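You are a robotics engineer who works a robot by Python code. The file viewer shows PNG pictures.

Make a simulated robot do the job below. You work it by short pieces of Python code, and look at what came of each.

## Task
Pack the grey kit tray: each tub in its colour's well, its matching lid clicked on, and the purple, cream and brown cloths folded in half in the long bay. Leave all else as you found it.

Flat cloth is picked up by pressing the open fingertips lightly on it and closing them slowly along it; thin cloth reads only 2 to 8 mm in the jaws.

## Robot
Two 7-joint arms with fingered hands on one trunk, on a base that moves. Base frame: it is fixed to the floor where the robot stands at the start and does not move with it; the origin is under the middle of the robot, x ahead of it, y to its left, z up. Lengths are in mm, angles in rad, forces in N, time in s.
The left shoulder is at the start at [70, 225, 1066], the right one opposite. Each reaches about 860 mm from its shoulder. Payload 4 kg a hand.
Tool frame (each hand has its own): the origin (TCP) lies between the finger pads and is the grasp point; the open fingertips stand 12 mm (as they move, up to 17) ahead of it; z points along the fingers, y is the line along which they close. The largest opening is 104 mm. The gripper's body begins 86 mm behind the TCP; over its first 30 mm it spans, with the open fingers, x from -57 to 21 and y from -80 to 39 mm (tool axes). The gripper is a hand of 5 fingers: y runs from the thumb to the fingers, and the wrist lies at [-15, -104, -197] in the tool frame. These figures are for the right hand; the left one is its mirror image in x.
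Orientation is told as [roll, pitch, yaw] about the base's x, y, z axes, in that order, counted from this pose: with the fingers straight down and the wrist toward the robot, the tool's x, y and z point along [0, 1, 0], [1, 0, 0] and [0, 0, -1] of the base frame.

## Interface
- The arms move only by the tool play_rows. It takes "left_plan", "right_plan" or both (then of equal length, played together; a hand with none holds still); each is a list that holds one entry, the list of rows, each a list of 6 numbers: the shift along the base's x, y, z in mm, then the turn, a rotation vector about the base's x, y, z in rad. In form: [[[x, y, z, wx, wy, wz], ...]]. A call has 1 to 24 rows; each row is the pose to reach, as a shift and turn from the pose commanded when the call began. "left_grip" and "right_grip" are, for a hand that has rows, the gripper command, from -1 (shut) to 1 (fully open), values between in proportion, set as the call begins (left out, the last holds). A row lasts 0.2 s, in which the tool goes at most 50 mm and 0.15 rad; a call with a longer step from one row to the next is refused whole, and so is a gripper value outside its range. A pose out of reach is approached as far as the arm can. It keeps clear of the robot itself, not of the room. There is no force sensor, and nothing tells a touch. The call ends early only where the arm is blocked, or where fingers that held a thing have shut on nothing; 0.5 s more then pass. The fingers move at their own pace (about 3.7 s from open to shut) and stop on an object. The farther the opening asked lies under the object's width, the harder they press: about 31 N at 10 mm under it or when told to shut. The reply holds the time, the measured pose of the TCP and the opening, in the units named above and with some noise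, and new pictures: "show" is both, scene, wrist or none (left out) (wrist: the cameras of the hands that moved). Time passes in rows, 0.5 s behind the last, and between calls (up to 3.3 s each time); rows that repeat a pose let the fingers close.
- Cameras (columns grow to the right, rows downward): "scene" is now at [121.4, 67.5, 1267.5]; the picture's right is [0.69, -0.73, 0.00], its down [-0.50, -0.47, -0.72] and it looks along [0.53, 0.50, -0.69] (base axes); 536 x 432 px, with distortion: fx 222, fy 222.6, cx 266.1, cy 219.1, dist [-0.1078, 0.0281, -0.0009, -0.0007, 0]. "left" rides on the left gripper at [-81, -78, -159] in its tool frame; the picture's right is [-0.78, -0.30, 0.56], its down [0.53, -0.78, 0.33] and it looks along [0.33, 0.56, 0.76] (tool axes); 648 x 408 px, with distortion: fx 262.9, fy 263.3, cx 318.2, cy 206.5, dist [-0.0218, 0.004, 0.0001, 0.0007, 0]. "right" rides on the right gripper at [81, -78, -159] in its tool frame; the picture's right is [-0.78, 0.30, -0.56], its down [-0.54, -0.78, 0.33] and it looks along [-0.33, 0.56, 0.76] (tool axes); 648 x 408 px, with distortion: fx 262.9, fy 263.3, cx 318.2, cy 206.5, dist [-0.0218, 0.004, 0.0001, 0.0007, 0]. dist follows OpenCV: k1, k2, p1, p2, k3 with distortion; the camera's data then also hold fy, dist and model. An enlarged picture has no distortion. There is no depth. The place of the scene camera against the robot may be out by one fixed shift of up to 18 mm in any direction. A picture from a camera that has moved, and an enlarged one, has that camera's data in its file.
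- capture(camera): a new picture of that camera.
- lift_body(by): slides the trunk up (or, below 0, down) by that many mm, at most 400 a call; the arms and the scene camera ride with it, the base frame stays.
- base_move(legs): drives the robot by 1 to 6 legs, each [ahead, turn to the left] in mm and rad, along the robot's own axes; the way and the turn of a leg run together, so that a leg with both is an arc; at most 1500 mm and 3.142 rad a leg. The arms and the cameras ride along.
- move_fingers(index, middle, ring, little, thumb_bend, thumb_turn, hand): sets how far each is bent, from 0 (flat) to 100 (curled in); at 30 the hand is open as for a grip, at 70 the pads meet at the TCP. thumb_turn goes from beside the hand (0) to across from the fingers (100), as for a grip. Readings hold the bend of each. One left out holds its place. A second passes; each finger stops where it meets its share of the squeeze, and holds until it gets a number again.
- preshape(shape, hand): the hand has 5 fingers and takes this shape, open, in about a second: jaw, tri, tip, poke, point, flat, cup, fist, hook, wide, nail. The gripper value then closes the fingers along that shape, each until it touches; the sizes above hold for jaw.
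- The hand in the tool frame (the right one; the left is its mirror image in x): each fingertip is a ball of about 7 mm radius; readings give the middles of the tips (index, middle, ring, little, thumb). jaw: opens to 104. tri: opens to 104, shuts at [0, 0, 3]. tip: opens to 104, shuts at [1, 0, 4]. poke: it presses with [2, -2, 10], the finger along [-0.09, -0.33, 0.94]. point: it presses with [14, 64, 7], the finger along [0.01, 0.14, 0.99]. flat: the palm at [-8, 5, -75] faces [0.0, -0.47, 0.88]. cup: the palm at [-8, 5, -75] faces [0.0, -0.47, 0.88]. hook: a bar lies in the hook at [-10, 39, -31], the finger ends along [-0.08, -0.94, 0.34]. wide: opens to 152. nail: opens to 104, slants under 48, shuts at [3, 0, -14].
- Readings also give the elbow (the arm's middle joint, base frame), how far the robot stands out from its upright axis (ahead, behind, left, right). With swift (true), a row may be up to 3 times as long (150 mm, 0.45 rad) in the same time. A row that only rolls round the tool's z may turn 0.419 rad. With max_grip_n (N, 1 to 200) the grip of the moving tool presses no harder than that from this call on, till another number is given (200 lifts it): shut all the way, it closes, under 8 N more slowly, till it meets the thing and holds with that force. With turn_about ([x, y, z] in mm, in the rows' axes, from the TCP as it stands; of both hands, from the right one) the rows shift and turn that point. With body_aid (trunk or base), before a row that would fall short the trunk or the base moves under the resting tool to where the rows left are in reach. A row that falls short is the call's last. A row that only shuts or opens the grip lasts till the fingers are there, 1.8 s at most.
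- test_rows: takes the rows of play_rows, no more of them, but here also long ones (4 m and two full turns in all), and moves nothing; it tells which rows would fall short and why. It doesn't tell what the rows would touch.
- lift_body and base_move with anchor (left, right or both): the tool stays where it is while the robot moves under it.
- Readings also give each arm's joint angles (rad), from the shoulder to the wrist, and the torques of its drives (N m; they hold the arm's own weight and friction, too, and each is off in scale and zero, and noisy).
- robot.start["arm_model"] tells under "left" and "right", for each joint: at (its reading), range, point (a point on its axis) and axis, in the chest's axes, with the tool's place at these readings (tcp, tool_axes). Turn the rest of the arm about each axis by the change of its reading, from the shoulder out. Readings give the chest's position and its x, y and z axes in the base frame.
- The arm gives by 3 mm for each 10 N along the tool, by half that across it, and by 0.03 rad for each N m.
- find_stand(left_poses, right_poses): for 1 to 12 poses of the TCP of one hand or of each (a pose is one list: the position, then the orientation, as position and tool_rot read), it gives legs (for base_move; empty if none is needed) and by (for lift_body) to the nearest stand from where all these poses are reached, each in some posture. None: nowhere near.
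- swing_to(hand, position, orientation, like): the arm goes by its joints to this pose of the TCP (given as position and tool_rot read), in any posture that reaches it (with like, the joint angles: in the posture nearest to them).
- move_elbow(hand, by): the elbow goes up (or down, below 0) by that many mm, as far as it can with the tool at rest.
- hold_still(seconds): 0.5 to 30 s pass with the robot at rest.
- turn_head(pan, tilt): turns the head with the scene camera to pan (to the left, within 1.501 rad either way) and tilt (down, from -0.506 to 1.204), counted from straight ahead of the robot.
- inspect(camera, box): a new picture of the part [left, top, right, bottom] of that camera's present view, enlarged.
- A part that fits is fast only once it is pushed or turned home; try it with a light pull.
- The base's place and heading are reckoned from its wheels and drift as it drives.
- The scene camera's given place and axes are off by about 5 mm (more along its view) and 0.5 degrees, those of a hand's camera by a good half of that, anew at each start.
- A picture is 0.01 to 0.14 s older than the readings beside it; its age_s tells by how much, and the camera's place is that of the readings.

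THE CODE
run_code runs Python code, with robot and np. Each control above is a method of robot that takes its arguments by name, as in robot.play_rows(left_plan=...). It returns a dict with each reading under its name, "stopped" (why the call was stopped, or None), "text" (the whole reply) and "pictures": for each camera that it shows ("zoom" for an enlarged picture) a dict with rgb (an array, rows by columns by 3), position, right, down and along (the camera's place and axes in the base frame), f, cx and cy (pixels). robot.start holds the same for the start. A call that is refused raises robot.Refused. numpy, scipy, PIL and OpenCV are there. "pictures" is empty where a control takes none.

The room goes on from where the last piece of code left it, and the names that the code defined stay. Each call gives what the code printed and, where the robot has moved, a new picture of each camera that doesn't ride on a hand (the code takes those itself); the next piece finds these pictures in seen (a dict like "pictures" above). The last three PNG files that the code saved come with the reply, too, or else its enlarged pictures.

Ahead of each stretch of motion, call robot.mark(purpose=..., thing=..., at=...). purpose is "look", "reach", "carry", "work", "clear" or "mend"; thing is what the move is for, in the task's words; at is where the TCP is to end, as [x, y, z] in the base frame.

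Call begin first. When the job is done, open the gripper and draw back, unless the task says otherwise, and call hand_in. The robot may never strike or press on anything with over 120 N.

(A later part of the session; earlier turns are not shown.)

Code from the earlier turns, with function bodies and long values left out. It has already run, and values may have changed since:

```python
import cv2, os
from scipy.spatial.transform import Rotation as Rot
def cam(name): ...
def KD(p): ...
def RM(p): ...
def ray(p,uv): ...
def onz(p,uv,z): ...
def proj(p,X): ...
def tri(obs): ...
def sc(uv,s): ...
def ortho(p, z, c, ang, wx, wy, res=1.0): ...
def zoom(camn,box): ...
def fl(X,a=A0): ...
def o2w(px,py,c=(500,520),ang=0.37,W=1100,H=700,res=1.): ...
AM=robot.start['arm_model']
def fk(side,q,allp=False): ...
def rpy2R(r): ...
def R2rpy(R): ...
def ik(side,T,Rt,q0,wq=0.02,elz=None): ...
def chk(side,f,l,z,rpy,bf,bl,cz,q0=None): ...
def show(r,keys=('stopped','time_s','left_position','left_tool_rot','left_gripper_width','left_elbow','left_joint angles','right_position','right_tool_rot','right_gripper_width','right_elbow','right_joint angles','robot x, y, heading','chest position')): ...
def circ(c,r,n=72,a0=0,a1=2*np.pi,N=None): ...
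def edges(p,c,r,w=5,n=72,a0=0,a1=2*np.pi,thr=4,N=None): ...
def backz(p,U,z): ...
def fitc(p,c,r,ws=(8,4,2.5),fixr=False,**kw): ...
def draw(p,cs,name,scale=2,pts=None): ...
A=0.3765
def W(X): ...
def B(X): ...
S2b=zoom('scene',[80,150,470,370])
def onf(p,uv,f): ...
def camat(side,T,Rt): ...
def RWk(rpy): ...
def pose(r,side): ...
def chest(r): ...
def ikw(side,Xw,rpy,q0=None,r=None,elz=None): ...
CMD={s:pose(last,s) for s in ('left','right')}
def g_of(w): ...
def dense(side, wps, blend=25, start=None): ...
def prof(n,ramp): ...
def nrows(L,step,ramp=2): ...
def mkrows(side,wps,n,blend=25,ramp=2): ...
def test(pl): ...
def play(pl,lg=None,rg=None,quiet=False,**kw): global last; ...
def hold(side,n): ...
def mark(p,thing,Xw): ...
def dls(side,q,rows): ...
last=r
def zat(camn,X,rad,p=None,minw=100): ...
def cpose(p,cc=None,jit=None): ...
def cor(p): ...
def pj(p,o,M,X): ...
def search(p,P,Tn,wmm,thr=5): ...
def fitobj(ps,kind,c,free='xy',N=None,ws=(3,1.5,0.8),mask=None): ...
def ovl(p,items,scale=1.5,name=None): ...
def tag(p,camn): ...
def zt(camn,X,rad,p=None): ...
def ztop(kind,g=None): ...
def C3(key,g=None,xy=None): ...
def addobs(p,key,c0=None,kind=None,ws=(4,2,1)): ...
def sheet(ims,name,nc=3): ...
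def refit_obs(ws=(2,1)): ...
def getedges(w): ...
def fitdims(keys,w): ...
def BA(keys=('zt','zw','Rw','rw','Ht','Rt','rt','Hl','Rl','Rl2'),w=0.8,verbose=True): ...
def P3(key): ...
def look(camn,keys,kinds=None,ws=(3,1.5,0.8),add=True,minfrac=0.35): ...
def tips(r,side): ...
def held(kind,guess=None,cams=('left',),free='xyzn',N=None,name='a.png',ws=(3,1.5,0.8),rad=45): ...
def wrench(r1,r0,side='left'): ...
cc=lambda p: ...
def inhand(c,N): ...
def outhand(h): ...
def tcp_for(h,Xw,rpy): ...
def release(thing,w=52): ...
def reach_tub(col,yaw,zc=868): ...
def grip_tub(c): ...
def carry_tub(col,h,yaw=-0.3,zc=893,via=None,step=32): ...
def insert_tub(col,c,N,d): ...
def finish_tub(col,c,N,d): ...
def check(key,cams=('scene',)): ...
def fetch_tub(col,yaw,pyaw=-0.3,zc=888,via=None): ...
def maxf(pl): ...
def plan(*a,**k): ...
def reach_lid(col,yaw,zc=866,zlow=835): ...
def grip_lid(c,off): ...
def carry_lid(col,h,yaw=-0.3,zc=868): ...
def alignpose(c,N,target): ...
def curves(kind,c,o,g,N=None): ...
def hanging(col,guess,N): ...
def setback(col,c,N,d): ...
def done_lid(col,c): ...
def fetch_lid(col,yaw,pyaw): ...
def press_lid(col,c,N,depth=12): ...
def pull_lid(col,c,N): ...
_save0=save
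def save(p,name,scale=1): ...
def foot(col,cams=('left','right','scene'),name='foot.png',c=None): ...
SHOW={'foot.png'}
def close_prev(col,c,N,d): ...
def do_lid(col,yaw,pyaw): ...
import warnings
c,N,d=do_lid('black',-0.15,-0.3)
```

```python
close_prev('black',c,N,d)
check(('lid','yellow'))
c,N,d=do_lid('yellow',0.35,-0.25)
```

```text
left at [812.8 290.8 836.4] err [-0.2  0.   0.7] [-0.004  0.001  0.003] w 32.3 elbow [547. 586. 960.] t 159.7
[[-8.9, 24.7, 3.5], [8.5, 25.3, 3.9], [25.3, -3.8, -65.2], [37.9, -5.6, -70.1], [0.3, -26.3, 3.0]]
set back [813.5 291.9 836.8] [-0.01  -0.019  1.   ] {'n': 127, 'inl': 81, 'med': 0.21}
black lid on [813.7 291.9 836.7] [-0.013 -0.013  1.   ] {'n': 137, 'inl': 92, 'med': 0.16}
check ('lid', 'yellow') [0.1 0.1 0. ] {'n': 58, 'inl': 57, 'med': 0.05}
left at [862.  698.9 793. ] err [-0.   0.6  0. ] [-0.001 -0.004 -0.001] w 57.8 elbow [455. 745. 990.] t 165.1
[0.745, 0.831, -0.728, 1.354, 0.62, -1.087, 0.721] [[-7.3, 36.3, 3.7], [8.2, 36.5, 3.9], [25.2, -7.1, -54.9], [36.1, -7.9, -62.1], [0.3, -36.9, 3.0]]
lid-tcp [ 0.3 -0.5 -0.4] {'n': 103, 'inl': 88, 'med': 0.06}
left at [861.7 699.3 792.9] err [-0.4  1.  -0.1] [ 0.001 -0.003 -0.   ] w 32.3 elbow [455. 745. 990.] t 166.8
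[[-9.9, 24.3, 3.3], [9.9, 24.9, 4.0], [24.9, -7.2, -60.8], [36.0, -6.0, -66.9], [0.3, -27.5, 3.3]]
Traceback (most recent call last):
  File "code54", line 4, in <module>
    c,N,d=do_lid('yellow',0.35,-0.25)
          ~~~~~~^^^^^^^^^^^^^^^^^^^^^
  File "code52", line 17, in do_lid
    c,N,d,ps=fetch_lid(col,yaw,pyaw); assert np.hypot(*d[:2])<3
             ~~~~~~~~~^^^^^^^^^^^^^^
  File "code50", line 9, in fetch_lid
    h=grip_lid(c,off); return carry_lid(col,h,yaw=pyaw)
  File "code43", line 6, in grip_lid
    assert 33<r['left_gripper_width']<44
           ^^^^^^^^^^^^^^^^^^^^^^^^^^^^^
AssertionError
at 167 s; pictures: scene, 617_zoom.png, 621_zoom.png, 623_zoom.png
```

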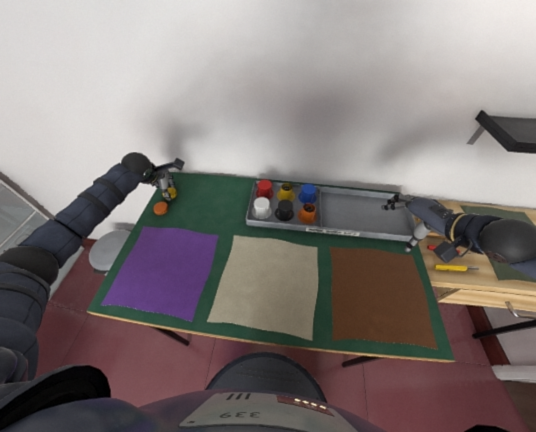

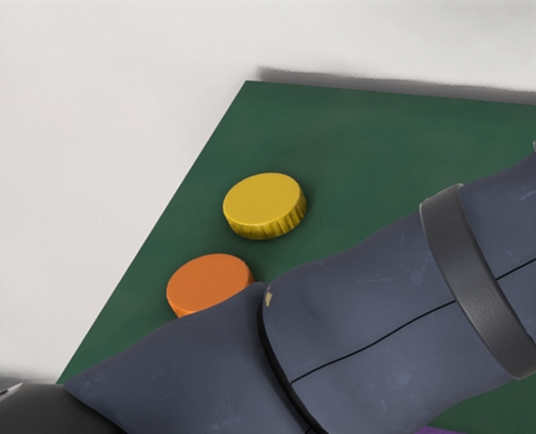

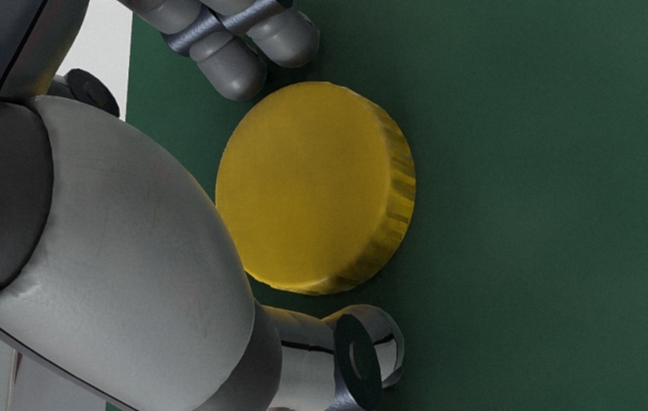

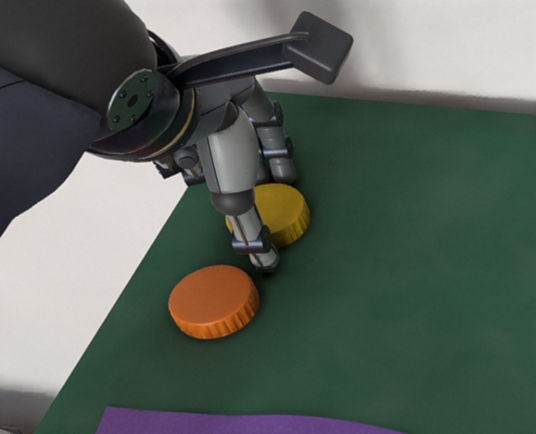

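```python
def grip_lid(c,off,close=True):
    if close:
        r=play(hold('left',1),lg=0,max_grip_n=28); print(r['left_fingertips'])
    assert 30<last['left_gripper_width']<44
    c,N,info,ps=held('lid',c,('left','scene'),free='xyz'); print('gripped',W(c).round(1),W(c-pose(last,'left')[0]).round(1),info)
    assert info['inl']>35
    return inhand(c,np.array([0,0,1.]))
h=grip_lid(C3(('lid','yellow')),None,close=False)
c,N,d,ps=carry_lid('yellow',h,yaw=-0.25); assert np.hypot(*d[:2])<3
c,N=press_lid('yellow',c,N); assert c[2]<837.8
c,N,d=pull_lid('yellow',c,N)
```

```text
gripped [861.8 698.7 793. ] [ 0.1 -0.5  0.1] {'n': 100, 'inl': 75, 'med': 0.15}
left at [894.2 293.9 850.9] err [ 0.   0.6 -0.2] [0.003 0.002 0.004] w 31.4 elbow [578. 548. 996.] t 170.8
[[-8.7, 23.5, 4.1], [8.6, 24.4, 3.8], [25.3, -3.7, -65.8], [37.2, -5.9, -70.1], [-0.2, -27.8, 3.2]]
axis [0.018 0.017 1.   ] {'n': 132, 'inl': 107, 'med': 0.12} slip [0.1 0.4 0.3] to go [ 0.1 -0.8 -5.1]
left at [893.9 292.2 835.2] err [-0.1 -0.2 10.9] [-0.    -0.011  0.005] w 32.0 elbow [574. 545. 988.] t 173.1
[[-8.6, 22.6, 4.1], [9.0, 24.8, 4.4], [25.3, -3.7, -65.8], [37.2, -5.9, -70.1], [0.4, -28.2, 2.9]] (array([ 2.9,  1.5, 19.4]), array([ 0.26,  1.37, -0.18]))
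pressed [893.9 292.6 836.7] [-0.012 -0.01   1.   ] {'n': 128, 'inl': 102, 'med': 0.14} lid-tcp [-0.   0.4  1.5]
left at [894.2 293.2 849.4] err [ 0.2  0.8 -0.3] [0.003 0.    0.005] w 31.7 elbow [576. 546. 994.] t 174.4
[[-8.6, 22.6, 4.1], [9.0, 24.8, 4.4], [25.3, -3.7, -65.8], [37.2, -5.9, -70.1], [-1.3, -28.4, 2.2]]
hang [893.2 292.7 850.2] [0.001 0.012 1.   ] {'n': 197, 'inl': 141, 'med': 0.15} foot to well [ 0.2  0.8 -2.9]
at 174 s; pictures: scene, foot.png
```

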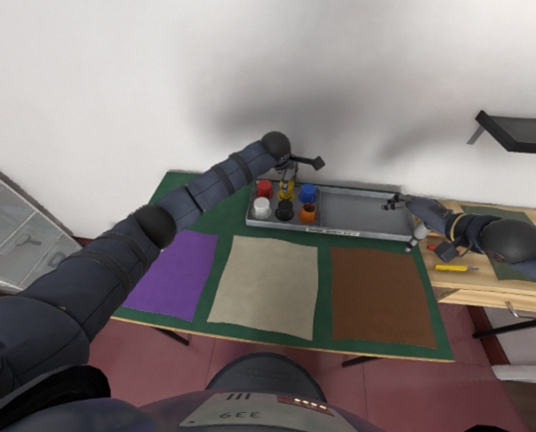

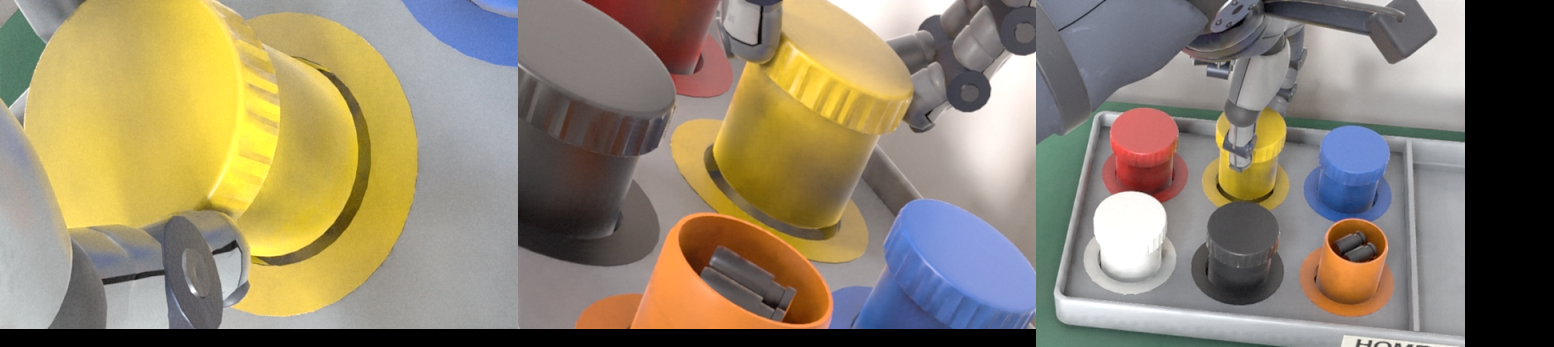

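```python
close_prev('yellow',c,N,d)
check(('lid','orange'))
c,N,d=do_lid('orange',0.1,-0.3)
```

```text
left at [894.3 292.9 836.5] err [0.1 0.3 0.6] [-0.001  0.002 -0.004] w 31.7 elbow [575. 545. 990.] t 175.5
[[-8.6, 22.6, 4.1], [9.0, 24.8, 4.4], [25.3, -3.7, -65.8], [37.2, -5.9, -70.1], [-1.3, -28.4, 2.2]]
set back [893.7 292.7 837.4] [-0.007 -0.007  1.   ] {'n': 130, 'inl': 98, 'med': 0.13}
yellow lid on [893.7 292.7 837. ] [-0.01  -0.009  1.   ] {'n': 149, 'inl': 123, 'med': 0.14}
check ('lid', 'orange') [0.4 0.  0. ] {'n': 12, 'inl': 11, 'med': 0.08}
left at [791.1 702.8 792.9] err [-0.8  0.9 -0.1] [ 0.002 -0.003 -0.003] w 57.1 elbow [ 388.  794. 1017.] t 181.4
[0.56, 1.075, -0.707, 1.611, 0.826, -0.932, 0.557] [[-8.8, 36.6, 4.5], [7.6, 35.8, 4.2], [25.1, -7.7, -55.8], [37.0, -8.0, -61.9], [0.3, -38.9, 2.6]]
lid-tcp [ 1.2 -1.1 -0.3] {'n': 113, 'inl': 85, 'med': 0.11}
left at [791.  702.9 792.7] err [-0.8  1.1 -0.3] [ 0.002 -0.003 -0.003] w 34.3 elbow [ 388.  794. 1017.] t 183.1
[[-10.7, 25.3, 4.7], [8.1, 24.8, 3.8], [25.6, -6.3, -60.8], [35.9, -8.0, -65.6], [0.3, -26.6, 2.6]]
gripped [791.5 701.3 792.2] [ 0.5 -1.6 -0.5] {'n': 102, 'inl': 62, 'med': 0.2}
left at [813.7 222.2 851.4] err [ 0.2  0.7 -0.3] [0.003 0.001 0.   ] w 33.7 elbow [568. 528. 975.] t 187.5
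[[-7.7, 24.8, 4.0], [8.1, 24.8, 3.8], [24.2, -3.8, -64.6], [36.9, -6.6, -69.9], [-1.1, -28.5, 2.0]]
axis [-0.018 -0.058  0.998] {'n': 125, 'inl': 103, 'med': 0.13} slip [-0.6 -0.3  1. ] to go [ 0.2 -1.1 -6. ]
left at [814.4 221.  835.3] err [ 0.5 -0.1 11.1] [-0.006 -0.011 -0.002] w 33.7 elbow [558. 534. 963.] t 190.4
[[-7.7, 24.8, 4.0], [8.9, 24.6, 3.0], [24.2, -3.8, -64.6], [36.9, -6.6, -69.9], [1.7, -27.3, 3.2]] (array([ 0.6,  6.2, 21.6]), array([-0.43,  0.8 , -0.47]))
pressed [814.4 220.  836.8] [-0.006 -0.011  1.   ] {'n': 129, 'inl': 104, 'med': 0.14} lid-tcp [-0.  -0.9  1.5]
left at [813.1 221.2 849.4] err [-0.8  0.2 -0.4] [0.002 0.001 0.001] w 33.7 elbow [563. 534. 968.] t 191.7
[[-7.7, 24.8, 4.0], [8.9, 24.6, 3.0], [24.2, -3.8, -64.6], [36.9, -6.6, -69.9], [1.2, -27.5, 3.1]]
hang [813.  220.6 850.3] [0.021 0.008 1.   ] {'n': 192, 'inl': 148, 'med': 0.15} foot to well [ 1.7  0.4 -2.9]
at 192 s; pictures: scene, foot.png
```

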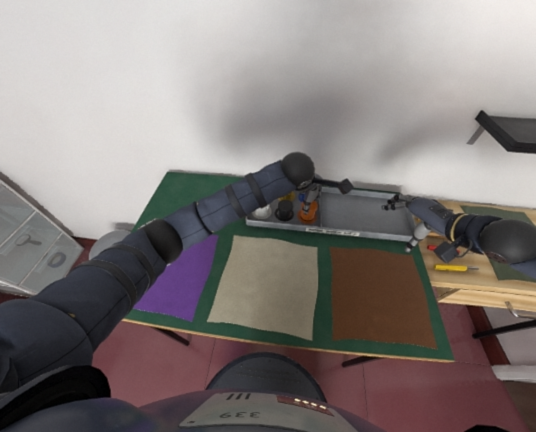

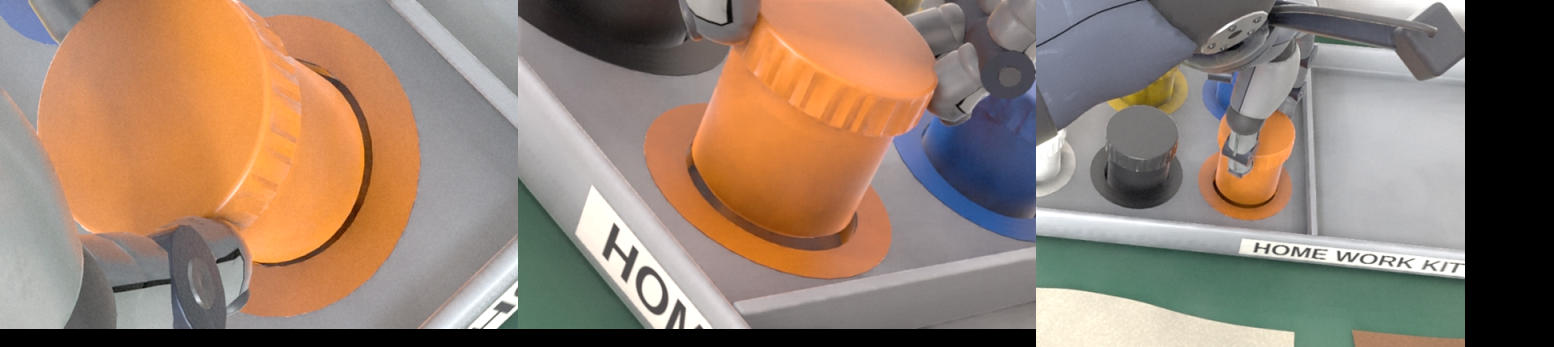

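```python
close_prev('orange',c,N,d)
SHOW=None
tag(S2b,'scene')
def grid(im,c,res,step=50):
    im=im.copy(); H,Wd=im.shape[:2]
    for f_ in range(400,1050,step):
        y=int(round(H/2-(f_-c[0])/res))
        if 0<=y<H: im[y,::6]=(255,255,255); cv2.putText(im,str(f_),(2,y-2),0,0.4,(255,255,0),1)
    for l_ in range(-200,850,step):
        x=int(round(Wd/2-(l_-c[1])/res))
        if 0<=x<Wd: im[::6,x]=(255,255,255); cv2.putText(im,str(l_),(x+2,12),0,0.4,(255,255,0),1)
    return im
def top(p,z,c,wx,wy,res=1.,g=True):
    im=ortho(cor(p),z,B([c[0],c[1],0]),A,wx,wy,res); return grid(im,c,res) if g else im
O=top(S2b,782.5,(720,320),1000,640,1.,False); save(grid(O,(720,320),1.),'o.png')
def outline(O,c,res,seed):
    H,Wd=O.shape[:2]; x=int(Wd/2-(seed[1]-c[1])/res); y=int(H/2-(seed[0]-c[0])/res)
    f=cv2.GaussianBlur(O,(0,0),1).astype(float); ch=f/(f.sum(2,keepdims=True)+1); ref=np.median(ch[y-8:y+8,x-8:x+8].reshape(-1,3),0)
    m=(np.linalg.norm(ch-ref,axis=2)<0.055).astype(np.uint8); m=cv2.morphologyEx(m,cv2.MORPH_OPEN,np.ones((5,5),np.uint8))
    n,lab=cv2.connectedComponents(m); ys,xs=np.nonzero(lab==lab[y,x]); return np.c_[c[0]+(H/2-ys)*res,c[1]+(Wd/2-xs)*res]
CL={}
for k,seed in {'purple':(595,615),'cream':(595,320),'brown':(595,30)}.items():
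    P=outline(O,(720,320),1.,seed); P=P[(P[:,0]>450)&(P[:,0]<735)]; CL[k]=P; m=P.mean(0); print(k,m.round(1),len(P))
    print('  far/near',[(dl,P[abs(P[:,1]-m[1]-dl)<1,0].max(),P[abs(P[:,1]-m[1]-dl)<1,0].min()) for dl in (118,90,45,0,-45,-90,-118)])
    print('  left/right',[(df,P[abs(P[:,0]-m[0]-df)<1,1].max(),P[abs(P[:,0]-m[0]-df)<1,1].min()) for df in (115,60,0,-60,-115)])
pb=zt('scene',B([850,30,800]),190); save(top(pb,810,(850,30),420,260,0.5),'b.png')
pr=tag(zoom('right',[130,80,420,390]),'right'); save(top(pr,810,(850,30),420,260,0.5),'c.png')
```

```text
left at [814.7 221.3 836.7] err [0.2 0.2 0.7] [-0.002 -0.     0.001] w 33.0 elbow [558. 534. 962.] t 193.1
[[-10.1, 25.2, 4.5], [8.9, 24.6, 3.0], [24.2, -3.8, -64.6], [36.9, -6.6, -69.9], [2.0, -26.7, 3.1]]
set back [814.5 220.  837.5] [-0.008 -0.01   1.   ] {'n': 131, 'inl': 100, 'med': 0.15}
orange lid on [814.  220.1 837.4] [-0.007 -0.011  1.   ] {'n': 143, 'inl': 120, 'med': 0.11}
purple [593.6 604.8] 60730
  far/near [(118, np.float64(713.0), np.float64(466.0)), (90, np.float64(714.0), np.float64(471.0)), (45, np.float64(718.0), np.float64(473.0)), (0, np.float64(721.0), np.float64(471.0)), (-45, np.float64(717.0), np.float64(472.0)), (-90, np.float64(713.0), np.float64(469.0)), (-118, np.float64(714.0), np.float64(466.0))]
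  left/right [(115, np.float64(728.0), np.float64(484.0)), (60, np.float64(724.0), np.float64(481.0)), (0, np.float64(728.0), np.float64(478.0)), (-60, np.float64(729.0), np.float64(484.0)), (-115, np.float64(730.0), np.float64(486.0))]
cream [595.  315.7] 63575
  far/near [(118, np.float64(723.0), np.float64(471.0)), (90, np.float64(723.0), np.float64(474.0)), (45, np.float64(723.0), np.float64(473.0)), (0, np.float64(726.0), np.float64(470.0)), (-45, np.float64(720.0), np.float64(469.0)), (-90, np.float64(714.0), np.float64(463.0)), (-118, np.float64(713.0), np.float64(494.0))]
  left/right [(115, np.float64(437.0), np.float64(188.0)), (60, np.float64(436.0), np.float64(187.0)), (0, np.float64(442.0), np.float64(186.0)), (-60, np.float64(445.0), np.float64(194.0)), (-115, np.float64(449.0), np.float64(199.0))]
brown [595.1  26.9] 59854
  far/near [(118, np.float64(715.0), np.float64(468.0)), (90, np.float64(715.0), np.float64(473.0)), (45, np.float64(719.0), np.float64(476.0)), (0, np.float64(722.0), np.float64(474.0)), (-45, np.float64(719.0), np.float64(475.0)), (-90, np.float64(713.0), np.float64(472.0)), (-118, np.float64(714.0), np.float64(469.0))]
  left/right [(115, np.float64(149.0), np.float64(-92.0)), (60, np.float64(145.0), np.float64(-96.0)), (0, np.float64(149.0), np.float64(-99.0)), (-60, np.float64(150.0), np.float64(-93.0)), (-115, np.float64(152.0), np.float64(-92.0))]
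at 195 s; pictures: scene, o.png, b.png, c.png
```

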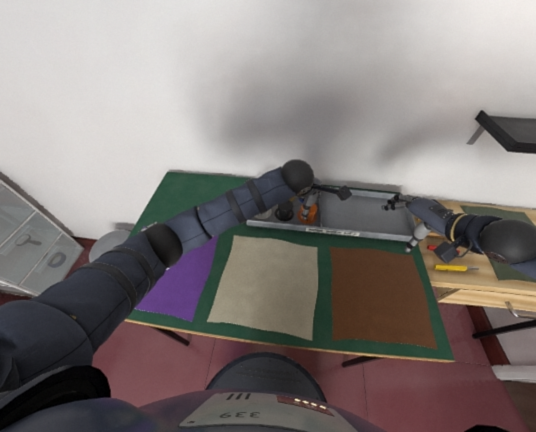

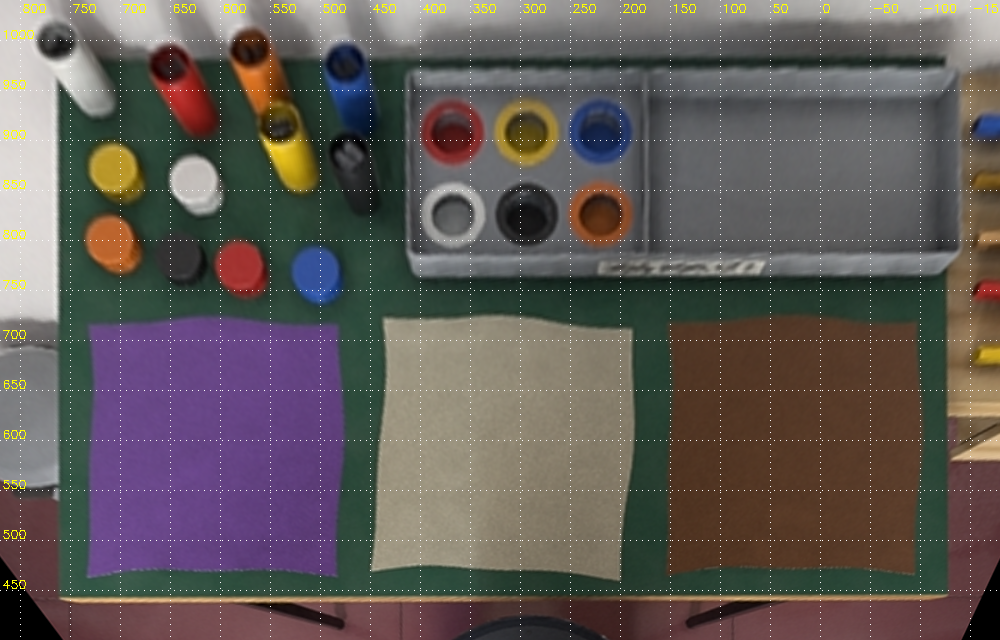

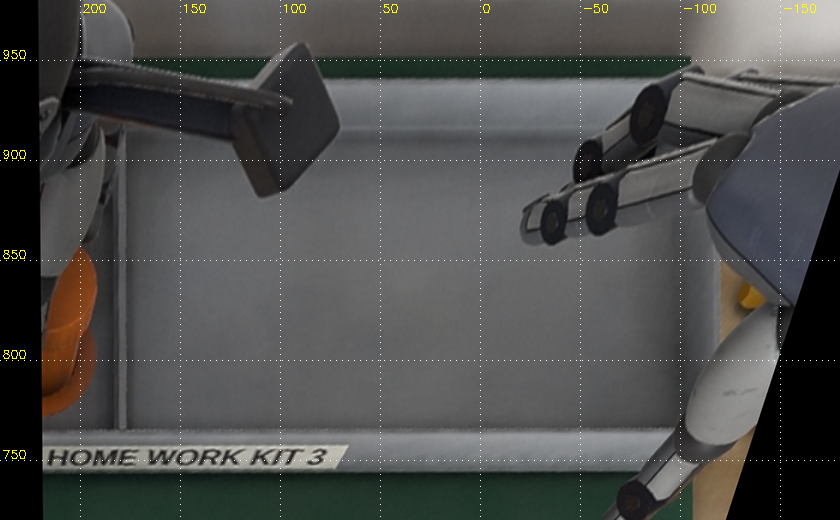

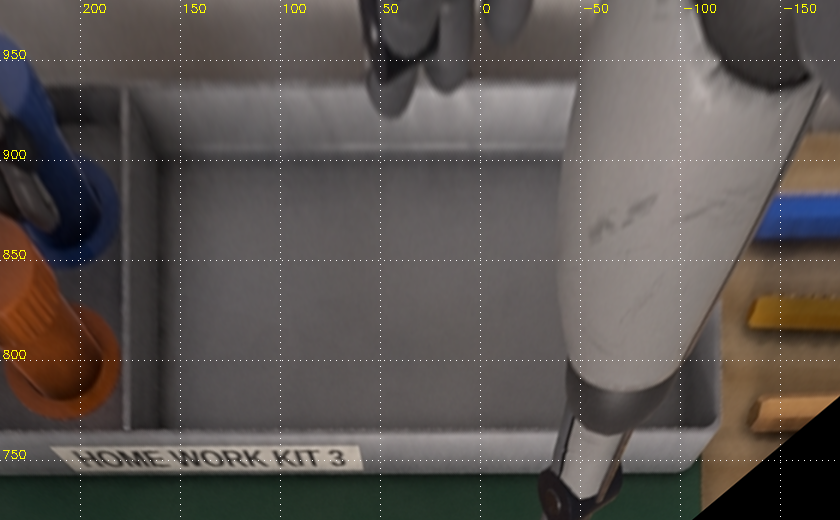

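```python
WALLCHK=False
def sim(side,q,T0,R0_,legs,n=14,pr=True):
    keep=CMD[side]; CMD[side]=(T0,R0_); q=np.array(q,float); lo,hi=np.array(AM[side]['range']).T
    try:
        for name,wp in legs:
            rows=mkrows(side,wp,n,40,1); o=dls(side,q,rows); q=o[-1,:7]
            CMD[side]=(CMD[side][0]+rows[-1,:3],Rot.from_rotvec(rows[-1,3:]).as_matrix()@CMD[side][1])
            c_,Rc_=chest(last); e=np.linalg.norm(Rc_@fk(side,q)[0]+c_-CMD[side][0]); mg=np.minimum(o[:,:7]-lo,hi-o[:,:7]).min(0)
            if pr: print(f'{side[0]} {name:14s}',q.round(2),'elbow',o[-1,7:].round(),'minz',o[:,9].min().round(),'err',e.round(1),'tight',[(j+1,float(m.round(2))) for j,m in enumerate(mg) if m<0.12])
    finally: CMD[side]=keep
    return q
RO=0.2; HS=95
def legs_for(side,cls=('purple','cream','brown'),tilt=-0.6):
    s=1 if side=='left' else -1; ro=-s*RO; L=[]; cen={'purple':605,'cream':316,'brown':27}
    for k in cls:
        l=cen[k]+s*HS; lb=30+s*HS
        L+=[(k+' reach',[([700,(l+lb)/2,880],[ro,-0.1,0]),([594,l,830],[ro,0,0]),([594,l,793],[ro,0,0])]),
            (k+' lift',[([620,l,860],[ro,-0.05,0]),([690,l,925],[ro,-0.15,0])]),
            (k+' carry',[([720,lb,930],[ro,-0.2,0]),([905,lb,930],[ro,tilt*0.7,0])]),
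            (k+' lay',[([912,lb,890],[ro,tilt*0.8,0]),([824,lb,803],[ro,tilt,0])]),
            (k+' up',[([810,lb,880],[ro,tilt*0.6,0])])]
    return L
for s_ in ('left','right'): sim(s_,last[s_+'_joint angles'],*CMD[s_],legs_for(s_))
```

```text
l purple reach   [ 0.15  1.78 -0.94  2.08  0.51 -0.18  1.32] elbow [ 289.  834. 1206.] minz 938.0 err 0.0 tight []
l purple lift    [-0.15  2.08 -0.43  2.04  0.81 -0.06  1.35] elbow [ 327.  801. 1300.] minz 1211.0 err 0.0 tight []
l purple carry   [-1.15  2.57  1.1   1.7   0.49 -1.2   2.23] elbow [ 552.  676. 1259.] minz 1237.0 err 380.6 tight [(1, 0.0), (2, 0.0)]
l purple lay     [-1.15  2.57  0.88  2.07  0.13 -1.93  2.69] elbow [ 552.  678. 1256.] minz 1256.0 err 498.6 tight [(1, 0.0), (2, 0.0), (6, 0.08)]
l purple up      [-1.15  2.57  1.06  1.95  0.47 -1.41  2.41] elbow [ 552.  676. 1259.] minz 1256.0 err 369.3 tight [(1, 0.0), (2, 0.0), (6, 0.11)]
l cream reach    [-1.15  2.57  0.47  2.44  0.14 -1.12  2.6 ] elbow [ 551.  683. 1250.] minz 1250.0 err 76.5 tight [(1, 0.0), (2, 0.0), (4, 0.05)]
l cream lift     [-0.89  2.56  0.57  2.37  0.48 -0.87  2.34] elbow [ 516.  683. 1315.] minz 1250.0 err 0.0 tight [(1, 0.0), (2, 0.0), (4, 0.05)]
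l cream carry    [-1.15  2.57  1.1   1.7   0.49 -1.2   2.23] elbow [ 552.  676. 1259.] minz 1257.0 err 380.6 tight [(1, 0.0), (2, 0.0)]
l cream lay      [-1.15  2.57  0.88  2.07  0.13 -1.93  2.69] elbow [ 552.  678. 1256.] minz 1256.0 err 498.6 tight [(1, 0.0), (2, 0.0), (6, 0.08)]
l cream up       [-1.15  2.57  1.06  1.95  0.47 -1.41  2.41] elbow [ 552.  676. 1259.] minz 1256.0 err 369.3 tight [(1, 0.0), (2, 0.0), (6, 0.11)]
l brown reach    [-1.15  2.57  1.04  2.38  0.64 -1.64  2.87] elbow [ 552.  676. 1258.] minz 1258.0 err 380.8 tight [(1, 0.0), (2, 0.0)]
l brown lift     [-1.15  2.57  1.23  2.13  0.8  -1.47  2.4 ] elbow [ 552.  675. 1262.] minz 1259.0 err 297.5 tight [(1, 0.0), (2, 0.0)]
l brown carry    [-1.15  2.57  1.1   1.7   0.49 -1.2   2.23] elbow [ 552.  676. 1259.] minz 1259.0 err 380.6 tight [(1, 0.0), (2, 0.0)]
l brown lay      [-1.15  2.57  0.88  2.07  0.13 -1.93  2.69] elbow [ 552.  678. 1256.] minz 1256.0 err 498.6 tight [(1, 0.0), (2, 0.0), (6, 0.08)]
l brown up       [-1.15  2.57  1.06  1.95  0.47 -1.41  2.41] elbow [ 552.  676. 1259.] minz 1256.0 err 369.3 tight [(1, 0.0), (2, 0.0), (6, 0.11)]
r purple reach   [ 0.97 -0.22 -1.65  1.6  -2.82  1.63 -1.29] elbow [554. 152. 971.] minz 971.0 err 0.0 tight [(5, 0.04)]
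r purple lift    [ 1.22 -0.22 -1.45  1.57 -2.74  1.67 -1.47] elbow [ 592.  152. 1045.] minz 974.0 err 0.0 tight [(5, 0.04)]
r purple carry   [ 1.15  1.13 -1.28  1.56 -2.25  0.47 -2.36] elbow [ 443. -230. 1091.] minz 1035.0 err 0.0 tight []
r purple lay     [ 0.1   0.92 -0.36  1.69 -2.86  0.25 -2.32] elbow [ 334. -199.  948.] minz 948.0 err 0.1 tight [(5, 0.0)]
r purple up      [ 0.4   1.2  -0.56  1.86 -2.39  0.59 -2.38] elbow [ 361. -244. 1037.] minz 952.0 err 0.0 tight [(5, 0.01)]
r cream reach    [ 0.63  0.7  -1.33  2.37 -2.86  1.52 -1.61] elbow [ 454. -139.  940.] minz 915.0 err 26.1 tight [(4, 0.08), (5, 0.0)]
r cream lift     [ 1.07  0.69 -1.25  2.32 -2.65  1.56 -1.64] elbow [ 531. -135. 1029.] minz 956.0 err 0.0 tight [(4, 0.1), (5, 0.0)]
r cream carry    [ 1.06  1.11 -1.15  1.56 -2.24  0.5  -2.42] elbow [ 442. -228. 1078.] minz 1033.0 err 0.0 tight []
r cream lay      [ 0.1   0.92 -0.36  1.69 -2.86  0.25 -2.32] elbow [ 334. -199.  948.] minz 948.0 err 0.1 tight [(5, 0.0)]
r cream up       [ 0.4   1.2  -0.56  1.86 -2.39  0.59 -2.38] elbow [ 361. -244. 1037.] minz 952.0 err 0.0 tight [(5, 0.01)]
r brown reach    [ 0.25  1.7  -1.    2.24 -2.78  0.42 -1.68] elbow [ 300. -271. 1179.] minz 1044.0 err 0.0 tight [(5, 0.08)]
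r brown lift     [ 0.16  1.75 -0.46  2.2  -2.17  0.51 -2.1 ] elbow [ 305. -268. 1204.] minz 1182.0 err 0.0 tight [(5, 0.1)]
r brown carry    [ 0.67  0.91 -0.5   1.56 -2.26  0.74 -2.75] elbow [ 438. -195.  997.] minz 997.0 err 0.0 tight []
r brown lay      [ 0.06  0.84 -0.25  1.69 -2.64  0.28 -2.63] elbow [ 328. -184.  929.] minz 929.0 err 0.0 tight []
r brown up       [ 0.25  1.06 -0.31  1.86 -2.35  0.7  -2.57] elbow [ 355. -226.  994.] minz 932.0 err 0.0 tight []
at 195 s; pictures: none, as the robot has not moved
```

```python
DZ=0
def chest(r): return np.array(r['chest position'])+[0,0,DZ],np.array(r['chest axes']).T
def dls(side,q,rows):
    q=np.array(q,float); lo,hi=np.array(AM[side]['range']).T; lo=lo+.02;hi=hi-.02; c,Rc=chest(last); out=[]
    for row in rows:
        T=Rc.T@(CMD[side][0]+row[:3]-c); R=Rc.T@Rot.from_rotvec(row[3:]).as_matrix()@CMD[side][1]
        for it in range(10):
            t,r,P,Ax=fk(side,q,True); e=np.r_[(T-t)/1000,Rot.from_matrix(R@r.T).as_rotvec()*0.3]
            if np.linalg.norm(e)<2e-4: break
            J=np.r_[np.cross(Ax,t-P).T/1000,Ax.T*0.3]; fr=np.ones(7)
            for k in range(3):
                Jf=J*fr; dq=Jf.T@np.linalg.solve(Jf@Jf.T+1e-5*np.eye(6),e); bad=((q<=lo+1e-6)&(dq<0))|((q>=hi-1e-6)&(dq>0))
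                if not bad.any(): break
                fr[bad]=0
            q=np.clip(q+0.7*dq*min(1,0.3/(abs(dq).max()+1e-9)),lo,hi)
        out.append(np.r_[q,W(Rc@P[3]+c)])
    return np.array(out)
def lower(side,q,dz):
    q=np.array(q,float); z0=fk(side,q,True)[2][3][2]; T,R=fk(side,q)
    for i in range(400):
        t,r,P,Ax=fk(side,q,True); J=np.r_[np.cross(Ax,t-P).T/1000,Ax.T*0.3]; n=np.linalg.svd(J)[2][-1]
        ge=np.cross(Ax[:3],P[3]-P[:3])[:,2]@n[:3]
        if (P[3][2]-z0-dz)*np.sign(dz)>=0 or abs(ge)<8: break
        q+=np.sign(dz)*np.sign(ge)*n*0.01+np.linalg.pinv(J)@np.r_[(T-t)/1000,Rot.from_matrix(R@r.T).as_rotvec()*0.3]
    return q
print(last['left_joint angles'],last['right_joint angles'])
for DZ in (0,90):
  for de in (-30,-50):
    q=lower('left',last['left_joint angles'],de); print('DZ',DZ,'de',de,q.round(2))
    sim('left',q,CMD['left'][0]+[0,0,DZ],CMD['left'][1],legs_for('left'),n=10)
  sim('right',last['right_joint angles'],CMD['right'][0]+[0,0,DZ],CMD['right'][1],legs_for('right'),n=10)
DZ=0
```

```text
16.] minz 860.0 err 0.1 tight []
l brown carry    [ 0.97 -0.22 -0.93  1.14 -0.13 -1.13  1.08] elbow [558. 424. 980.] minz 919.0 err 0.1 tight []
l brown lay      [ 0.63 -0.12 -1.15  1.28 -0.62 -1.02  1.44] elbow [487. 454. 892.] minz 892.0 err 0.1 tight []
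l brown up       [ 0.74 -0.16 -1.    1.46 -0.23 -1.31  1.12] elbow [514. 441. 919.] minz 893.0 err 0.1 tight []
r purple reach   [ 0.97 -0.22 -1.65  1.6  -2.82  1.63 -1.29] elbow [554. 152. 971.] minz 971.0 err 0.1 tight [(5, 0.04)]
r purple lift    [ 1.23 -0.22 -1.45  1.57 -2.74  1.67 -1.47] elbow [ 592.  152. 1046.] minz 975.0 err 0.1 tight [(5, 0.05)]
r purple carry   [ 1.15  1.13 -1.27  1.56 -2.25  0.47 -2.36] elbow [ 443. -230. 1091.] minz 1036.0 err 0.1 tight []
r purple lay     [ 0.1   0.91 -0.35  1.69 -2.84  0.25 -2.35] elbow [ 334. -198.  947.] minz 947.0 err 0.1 tight [(5, 0.02)]
r purple up      [ 0.38  1.19 -0.54  1.86 -2.39  0.59 -2.39] elbow [ 361. -243. 1034.] minz 952.0 err 0.1 tight [(5, 0.04)]
r cream reach    [ 1.4   0.61 -2.12  2.36 -2.84  1.37 -0.98] elbow [ 569. -113. 1092.] minz 934.0 err 0.1 tight [(4, 0.08), (5, 0.02)]
r cream lift     [ 1.72  0.68 -1.93  2.32 -2.52  1.28 -1.19] elbow [ 561. -132. 1183.] minz 1098.0 err 0.1 tight [(4, 0.1), (5, 0.04)]
r cream carry    [ 1.7   1.11 -2.02  1.56 -2.47  0.28 -1.86] elbow [ 459. -227. 1163.] minz 1151.0 err 0.1 tight []
r cream lay      [ 0.1   0.91 -0.35  1.69 -2.84  0.25 -2.35] elbow [ 334. -198.  947.] minz 947.0 err 0.1 tight [(5, 0.02)]
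r cream up       [ 0.38  1.19 -0.54  1.86 -2.39  0.59 -2.39] elbow [ 361. -243. 1034.] minz 952.0 err 0.1 tight [(5, 0.04)]
r brown reach    [ 0.22  1.7  -0.98  2.24 -2.79  0.42 -1.67] elbow [ 300. -271. 1180.] minz 1045.0 err 0.1 tight [(5, 0.07)]
r brown lift     [ 0.1   1.78 -0.42  2.2  -2.19  0.49 -2.06] elbow [ 308. -266. 1211.] minz 1185.0 err 0.1 tight [(5, 0.1)]
r brown carry    [ 0.64  0.89 -0.45  1.56 -2.27  0.77 -2.78] elbow [ 438. -190.  989.] minz 989.0 err 0.1 tight []
r brown lay      [ 0.06  0.83 -0.23  1.69 -2.6   0.29 -2.68] elbow [ 327. -181.  925.] minz 925.0 err 0.1 tight []
r brown up       [ 0.23  1.03 -0.26  1.86 -2.35  0.72 -2.61] elbow [ 354. -221.  985.] minz 928.0 err 0.1 tight []
DZ 90 de -30 [ 0.81  0.04 -0.87  1.46  0.31 -1.38  0.63]
l purple reach   [-0.55  1.47 -0.28  1.89  0.49 -0.21  1.13] elbow [ 282.  836. 1199.] minz 971.0 err 0.2 tight [(1, 0.06)]
l purple lift    [-1.08  1.52  0.63  1.95  1.05 -0.37  0.67] elbow [ 287.  839. 1224.] minz 1208.0 err 0.1 tight [(1, 0.02)]
l purple carry   [-1.13  2.55  0.87  1.99  0.32 -0.62  2.19] elbow [ 547.  684. 1349.] minz 1237.0 err 264.8 tight [(1, 0.02), (2, 0.02)]
l purple lay     [-1.13  2.55  0.69  2.14  0.01 -0.72  2.41] elbow [ 547.  686. 1346.] minz 1346.0 err 313.8 tight [(1, 0.02), (2, 0.02)]
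l purple up      [-1.13  2.55  0.81  2.13  0.31 -0.68  2.27] elbow [ 547.  684. 1348.] minz 1346.0 err 258.8 tight [(1, 0.02), (2, 0.02)]
l cream reach    [-1.13  2.55  0.24  2.35 -0.03 -0.74  2.65] elbow [ 544.  692. 1341.] minz 1341.0 err 101.5 tight [(1, 0.02), (2, 0.02)]
l cream lift     [-1.13  2.55  0.52  2.28  0.21 -0.9   2.44] elbow [ 546.  688. 1344.] minz 1341.0 err 17.9 tight [(1, 0.02), (2, 0.02)]
l cream carry    [-1.13  2.55  0.87  1.99  0.33 -0.62  2.19] elbow [ 547.  684. 1349.] minz 1345.0 err 264.8 tight [(1, 0.02), (2, 0.02)]
l cream lay      [-1.13  2.55  0.69  2.14  0.01 -0.72  2.41] elbow [ 547.  686. 1346.] minz 1346.0 err 313.8 tight [(1, 0.02), (2, 0.02)]
l cream up       [-1.13  2.55  0.81  2.13  0.31 -0.68  2.27] elbow [ 547.  684. 1348.] minz 1346.0 err 258.8 tight [(1, 0.02), (2, 0.02)]
l brown reach    [-1.13  2.55  0.71  2.39  0.48 -0.68  2.34] elbow [ 547.  685. 1347.] minz 1347.0 err 274.7 tight [(1, 0.02), (2, 0.02)]
l brown lift     [-1.13  2.55  0.92  2.29  0.6  -0.77  2.18] elbow [ 547.  683. 1350.] minz 1347.0 err 210.6 tight [(1, 0.02), (2, 0.02)]
l brown carry    [-1.13  2.55  0.87  1.99  0.33 -0.62  2.19] elbow [ 547.  684. 1349.] minz 1349.0 err 264.8 tight [(1, 0.02), (2, 0.02)]
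l brown lay      [-1.13  2.55  0.69  2.14  0.01 -0.72  2.41] elbow [ 547.  686. 1346.] minz 1346.0 err 313.8 tight [(1, 0.02), (2, 0.02)]
l brown up       [-1.13  2.55  0.81  2.13  0.31 -0.68  2.27] elbow [ 547.  684. 1348.] minz 1346.0 err 258.8 tight [(1, 0.02), (2, 0.02)]
DZ 90 de -50 [ 0.71 -0.06 -0.72  1.46  0.18 -1.41  0.49]
l purple reach   [-0.64  1.05  0.15  1.89  1.04 -0.55  0.22] elbow [ 204.  795. 1099.] minz 941.0 err 0.1 tight []
l purple lift    [-0.44  1.23  0.22  1.95  1.12 -0.65  0.37] elbow [ 257.  820. 1136.] minz 1102.0 err 0.1 tight []
l purple carry   [ 0.82 -0.26 -0.89  1.   -0.31 -0.93  1.14] elbow [ 528.  412. 1035.] minz 947.0 err 0.1 tight []
l purple lay     [ 0.52 -0.2  -1.09  0.98 -0.91 -0.81  1.67] elbow [457. 428. 969.] minz 969.0 err 0.1 tight []
l purple up      [ 0.57 -0.19 -0.96  1.3  -0.41 -1.08  1.16] elbow [472. 433. 977.] minz 968.0 err 0.1 tight []
l cream reach    [-0.07  0.65 -0.7   2.19  0.03 -1.13  1.01] elbow [283. 697. 970.] minz 936.0 err 0.2 tight []
l cream lift     [ 0.26  0.59 -0.61  2.26  0.22 -1.37  0.91] elbow [376. 684. 975.] minz 970.0 err 0.1 tight []
l cream carry    [ 0.83 -0.25 -0.92  1.   -0.29 -0.93  1.16] elbow [ 531.  415. 1038.] minz 948.0 err 0.1 tight []
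l cream lay      [ 0.54 -0.19 -1.11  0.98 -0.89 -0.82  1.68] elbow [461. 430. 970.] minz 970.0 err 0.1 tight []
l cream up       [ 0.59 -0.17 -0.99  1.3  -0.39 -1.09  1.18] elbow [477. 437. 979.] minz 969.0 err 0.1 tight []
l brown reach    [ 0.22 -0.11 -1.14  1.64 -0.36 -1.4   1.22] elbow [368. 456. 925.] minz 925.0 err 0.1 tight []
l brown lift     [ 0.46 -0.2  -1.01  1.7  -0.3  -1.54  1.05] elbow [441. 428. 959.] minz 926.0 err 0.1 tight []
l brown carry    [ 0.81 -0.26 -0.88  1.   -0.32 -0.92  1.13] elbow [ 527.  411. 1034.] minz 962.0 err 0.1 tight []
l brown lay      [ 0.52 -0.2  -1.07  0.98 -0.93 -0.8   1.66] elbow [455. 427. 968.] minz 968.0 err 0.1 tight []
l brown up       [ 0.56 -0.19 -0.95  1.3  -0.41 -1.08  1.14] elbow [470. 431. 976.] minz 967.0 err 0.1 tight []
r purple reach   [ 1.12 -0.3  -2.03  1.41 -2.67  1.34 -0.97] elbow [ 566.  177. 1097.] minz 1097.0 err 0.1 tight [(2, 0.1), (5, 0.02)]
r purple lift    [ 1.38 -0.24 -1.85  1.48 -2.57  1.39 -1.12] elbow [ 601.  159. 1177.] minz 1102.0 err 0.1 tight [(2, 0.1)]
r purple carry   [ 0.93  1.04 -1.21  1.44 -2.47  0.32 -2.25] elbow [ 447. -215. 1138.] minz 1101.0 err 0.1 tight [(5, 0.02)]
r purple lay     [ 0.1   0.75 -0.39  1.42 -2.84  0.05 -2.5 ] elbow [ 338. -161.  998.] minz 998.0 err 0.1 tight [(5, 0.02)]
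r purple up      [ 0.26  1.05 -0.55  1.7  -2.54  0.45 -2.42] elbow [ 357. -221. 1077.] minz 1001.0 err 0.1 tight [(5, 0.03)]
r cream reach    [ 1.55  0.19 -2.55  2.13 -2.84  1.2  -0.49] elbow [ 619.   10. 1219.] minz 1018.0 err 10.9 tight [(3, 0.02), (5, 0.02)]
r cream lift     [ 1.88  0.37 -2.47  2.22 -2.8   1.09 -0.64] elbow [ 596.  -45. 1321.] minz 1227.0 err 0.1 tight [(3, 0.02), (5, 0.02)]
r cream carry    [ 1.05  1.06 -1.37  1.44 -2.56  0.29 -2.08] elbow [ 452. -218. 1154.] minz 1122.0 err 0.1 tight [(5, 0.02)]
r cream lay      [ 0.1   0.75 -0.39  1.42 -2.84  0.05 -2.5 ] elbow [ 338. -161.  998.] minz 998.0 err 0.1 tight [(5, 0.02)]
r cream up       [ 0.26  1.05 -0.55  1.7  -2.54  0.45 -2.42] elbow [ 357. -221. 1077.] minz 1001.0 err 0.1 tight [(5, 0.03)]
r brown reach    [-0.43  1.37 -0.37  2.03 -2.83  0.43 -1.91] elbow [ 281. -263. 1165.] minz 1085.0 err 0.1 tight [(5, 0.02)]
r brown lift     [-0.75  1.66  0.2   2.11 -2.65  0.43 -1.78] elbow [ 333. -269. 1252.] minz 1172.0 err 0.1 tight [(5, 0.02)]
r brown carry    [-1.13  2.27  0.51  1.54 -2.84  0.2  -1.16] elbow [ 501. -186. 1318.] minz 1260.0 err 46.8 tight [(1, 0.02), (5, 0.02)]
r brown lay      [-1.13  1.97  0.51  1.76 -2.84  0.21 -1.45] elbow [ 428. -240. 1284.] minz 1284.0 err 129.0 tight [(1, 0.02), (5, 0.02)]
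r brown up       [-1.13  2.03  0.51  1.77 -2.84  0.26 -1.35] elbow [ 442. -232. 1290.] minz 1284.0 err 51.0 tight [(1, 0.02), (5, 0.02)]
at 195 s; pictures: none, as the robot has not moved
```

```python
DZ=0
for de in (-50,-62):
    q=lower('left',last['left_joint angles'],de); print('de',de,q.round(2),W(chest(last)[1]@fk('left',q,True)[2][3]+chest(last)[0]).round())
    sim('left',q,*CMD['left'],legs_for('left'),n=10)
```

```text
de -50 [ 0.71 -0.06 -0.72  1.46  0.18 -1.41  0.49] [514. 479. 912.]
l purple reach   [-0.49  0.7   0.53  2.08  1.04 -1.16  0.01] elbow [186. 727. 925.] minz 859.0 err 0.1 tight []
l purple lift    [-0.13  0.94  0.43  2.04  1.12 -1.24  0.21] elbow [280. 779. 962.] minz 927.0 err 0.1 tight []
l purple carry   [ 0.98 -0.21 -0.95  1.14 -0.11 -1.13  1.1 ] elbow [561. 426. 983.] minz 896.0 err 0.1 tight []
l purple lay     [ 0.64 -0.11 -1.17  1.28 -0.61 -1.03  1.45] elbow [490. 456. 895.] minz 895.0 err 0.1 tight []
l purple up      [ 0.75 -0.15 -1.02  1.46 -0.22 -1.31  1.14] elbow [517. 444. 922.] minz 896.0 err 0.1 tight []
l cream reach    [ 0.08  0.69 -0.68  2.41  0.17 -1.42  1.03] elbow [322. 709. 891.] minz 870.0 err 0.2 tight [(4, 0.06)]
l cream lift     [ 0.49  0.57 -0.56  2.37  0.4  -1.65  0.93] elbow [435. 680. 910.] minz 891.0 err 0.1 tight [(4, 0.05)]
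l cream carry    [ 1.   -0.2  -0.98  1.14 -0.09 -1.13  1.12] elbow [564. 429. 986.] minz 900.0 err 0.1 tight []
l cream lay      [ 0.66 -0.1  -1.2   1.28 -0.59 -1.04  1.48] elbow [495. 459. 898.] minz 898.0 err 0.1 tight []
l cream up       [ 0.77 -0.14 -1.05  1.46 -0.2  -1.32  1.16] elbow [522. 448. 926.] minz 899.0 err 0.1 tight []
l brown reach    [ 0.43 -0.11 -1.23  1.83 -0.19 -1.7   1.28] elbow [432. 454. 858.] minz 858.0 err 0.1 tight []
l brown lift     [ 0.71 -0.22 -1.03  1.79 -0.11 -1.79  1.11] elbow [505. 423. 916.] minz 860.0 err 0.1 tight []
l brown carry    [ 0.97 -0.22 -0.93  1.14 -0.13 -1.13  1.08] elbow [558. 424. 980.] minz 919.0 err 0.1 tight []
l brown lay      [ 0.63 -0.12 -1.15  1.28 -0.62 -1.02  1.44] elbow [487. 454. 892.] minz 892.0 err 0.1 tight []
l brown up       [ 0.74 -0.16 -1.    1.46 -0.23 -1.31  1.12] elbow [514. 441. 919.] minz 893.0 err 0.1 tight []
de -62 [ 0.63 -0.16 -0.57  1.46  0.06 -1.43  0.35] [494. 447. 900.]
l purple reach   [-0.31  0.46  0.62  2.08  0.94 -1.41 -0.16] elbow [214. 665. 870.] minz 837.0 err 0.1 tight []
l purple lift    [ 0.07  0.67  0.5   2.04  0.98 -1.52  0.05] elbow [321. 721. 900.] minz 871.0 err 0.1 tight []
l purple carry   [ 0.89 -0.29 -0.78  1.14 -0.24 -1.11  0.96] elbow [541. 404. 965.] minz 863.0 err 0.1 tight [(2, 0.11)]
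l purple lay     [ 0.52 -0.17 -1.    1.28 -0.72 -0.94  1.32] elbow [459. 437. 877.] minz 877.0 err 0.1 tight [(2, 0.12)]
l purple up      [ 0.63 -0.24 -0.87  1.46 -0.34 -1.27  0.98] elbow [486. 417. 902.] minz 878.0 err 0.1 tight []
l cream reach    [-0.1   0.46 -0.46  2.41  0.12 -1.46  0.75] elbow [276. 648. 852.] minz 838.0 err 0.2 tight [(4, 0.06)]
l cream lift     [ 0.37  0.36 -0.39  2.37  0.28 -1.74  0.68] elbow [417. 618. 867.] minz 849.0 err 0.1 tight [(4, 0.05)]
l cream carry    [ 0.91 -0.27 -0.82  1.14 -0.21 -1.11  0.99] elbow [545. 409. 968.] minz 866.0 err 0.1 tight []
l cream lay      [ 0.55 -0.16 -1.03  1.28 -0.7  -0.96  1.35] elbow [466. 442. 880.] minz 880.0 err 0.1 tight []
l cream up       [ 0.65 -0.22 -0.9   1.46 -0.32 -1.28  1.01] elbow [492. 423. 905.] minz 881.0 err 0.1 tight []
l brown reach    [ 0.27 -0.18 -1.11  1.83 -0.33 -1.65  1.1 ] elbow [385. 433. 844.] minz 844.0 err 0.1 tight []
l brown lift     [ 0.57 -0.31 -0.93  1.79 -0.28 -1.75  0.93] elbow [465. 394. 897.] minz 846.0 err 0.1 tight [(2, 0.09)]
l brown carry    [ 0.88 -0.29 -0.77  1.14 -0.25 -1.1   0.95] elbow [539. 402. 964.] minz 899.0 err 0.1 tight [(2, 0.1)]
l brown lay      [ 0.51 -0.18 -0.98  1.28 -0.73 -0.94  1.31] elbow [457. 435. 876.] minz 876.0 err 0.1 tight [(2, 0.11)]
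l brown up       [ 0.62 -0.25 -0.86  1.46 -0.35 -1.27  0.96] elbow [483. 415. 901.] minz 877.0 err 0.1 tight []
at 195 s; pictures: none, as the robot has not moved
```

```python
now=W(CMD['left'][0]); X=[760,290,878]
pl=plan(left=[([now[0],now[1],868],None),(X,[-0.08,0,-0.2])],step=30,blend=14)
q=dls('left',last['left_joint angles'],pl['left'])[-1]; print(q.round(2))
for de in (-50,-60,-70):
    q2=lower('left',q[:7],de); print(de,q2.round(2)); sim('left',q2,B(X),RWk([-0.08,0,-0.2]),legs_for('left',('purple',))[:3],n=10)
mark('clear','orange lid',X)
r=play(pl)
```

```text
[  0.87   0.32  -0.98   1.85   0.48  -1.55   0.9  538.45 599.15 954.89]
-50 [ 0.68  0.15 -0.72  1.85  0.29 -1.65  0.65]
l purple reach   [-0.62  0.86  0.5   2.08  1.09 -0.99  0.11] elbow [179. 763. 970.] minz 878.0 err 0.1 tight []
l purple lift    [-0.3   1.13  0.44  2.04  1.21 -1.03  0.31] elbow [ 263.  810. 1019.] minz 972.0 err 0.1 tight []
l purple carry   [ 1.03 -0.18 -1.03  1.14 -0.05 -1.13  1.16] elbow [570. 435. 994.] minz 918.0 err 0.1 tight []
-60 [ 0.63  0.1  -0.66  1.85  0.23 -1.67  0.58]
l purple reach   [-0.51  0.72  0.53  2.08  1.05 -1.13  0.03] elbow [184. 734. 933.] minz 863.0 err 0.1 tight []
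l purple lift    [-0.15  0.97  0.43  2.04  1.14 -1.2   0.23] elbow [276. 786. 971.] minz 934.0 err 0.1 tight []
l purple carry   [ 0.99 -0.2  -0.97  1.14 -0.1  -1.13  1.11] elbow [562. 428. 985.] minz 900.0 err 0.1 tight []
-70 [ 0.58  0.03 -0.59  1.85  0.16 -1.68  0.5 ]
l purple reach   [-0.41  0.59  0.57  2.08  1.   -1.27 -0.07] elbow [196. 700. 898.] minz 849.0 err 0.1 tight []
l purple lift    [-0.03  0.81  0.46  2.04  1.06 -1.37  0.14] elbow [297. 754. 930.] minz 899.0 err 0.1 tight []
l purple carry   [ 0.94 -0.24 -0.88  1.14 -0.16 -1.12  1.04] elbow [552. 417. 974.] minz 881.0 err 0.1 tight []
left at [759.7 290.7 877.6] err [-0.3  0.7 -0.4] [0.001 0.002 0.001] w 57.8 elbow [539. 601. 956.] t 196.4
at 196 s; pictures: scene
```

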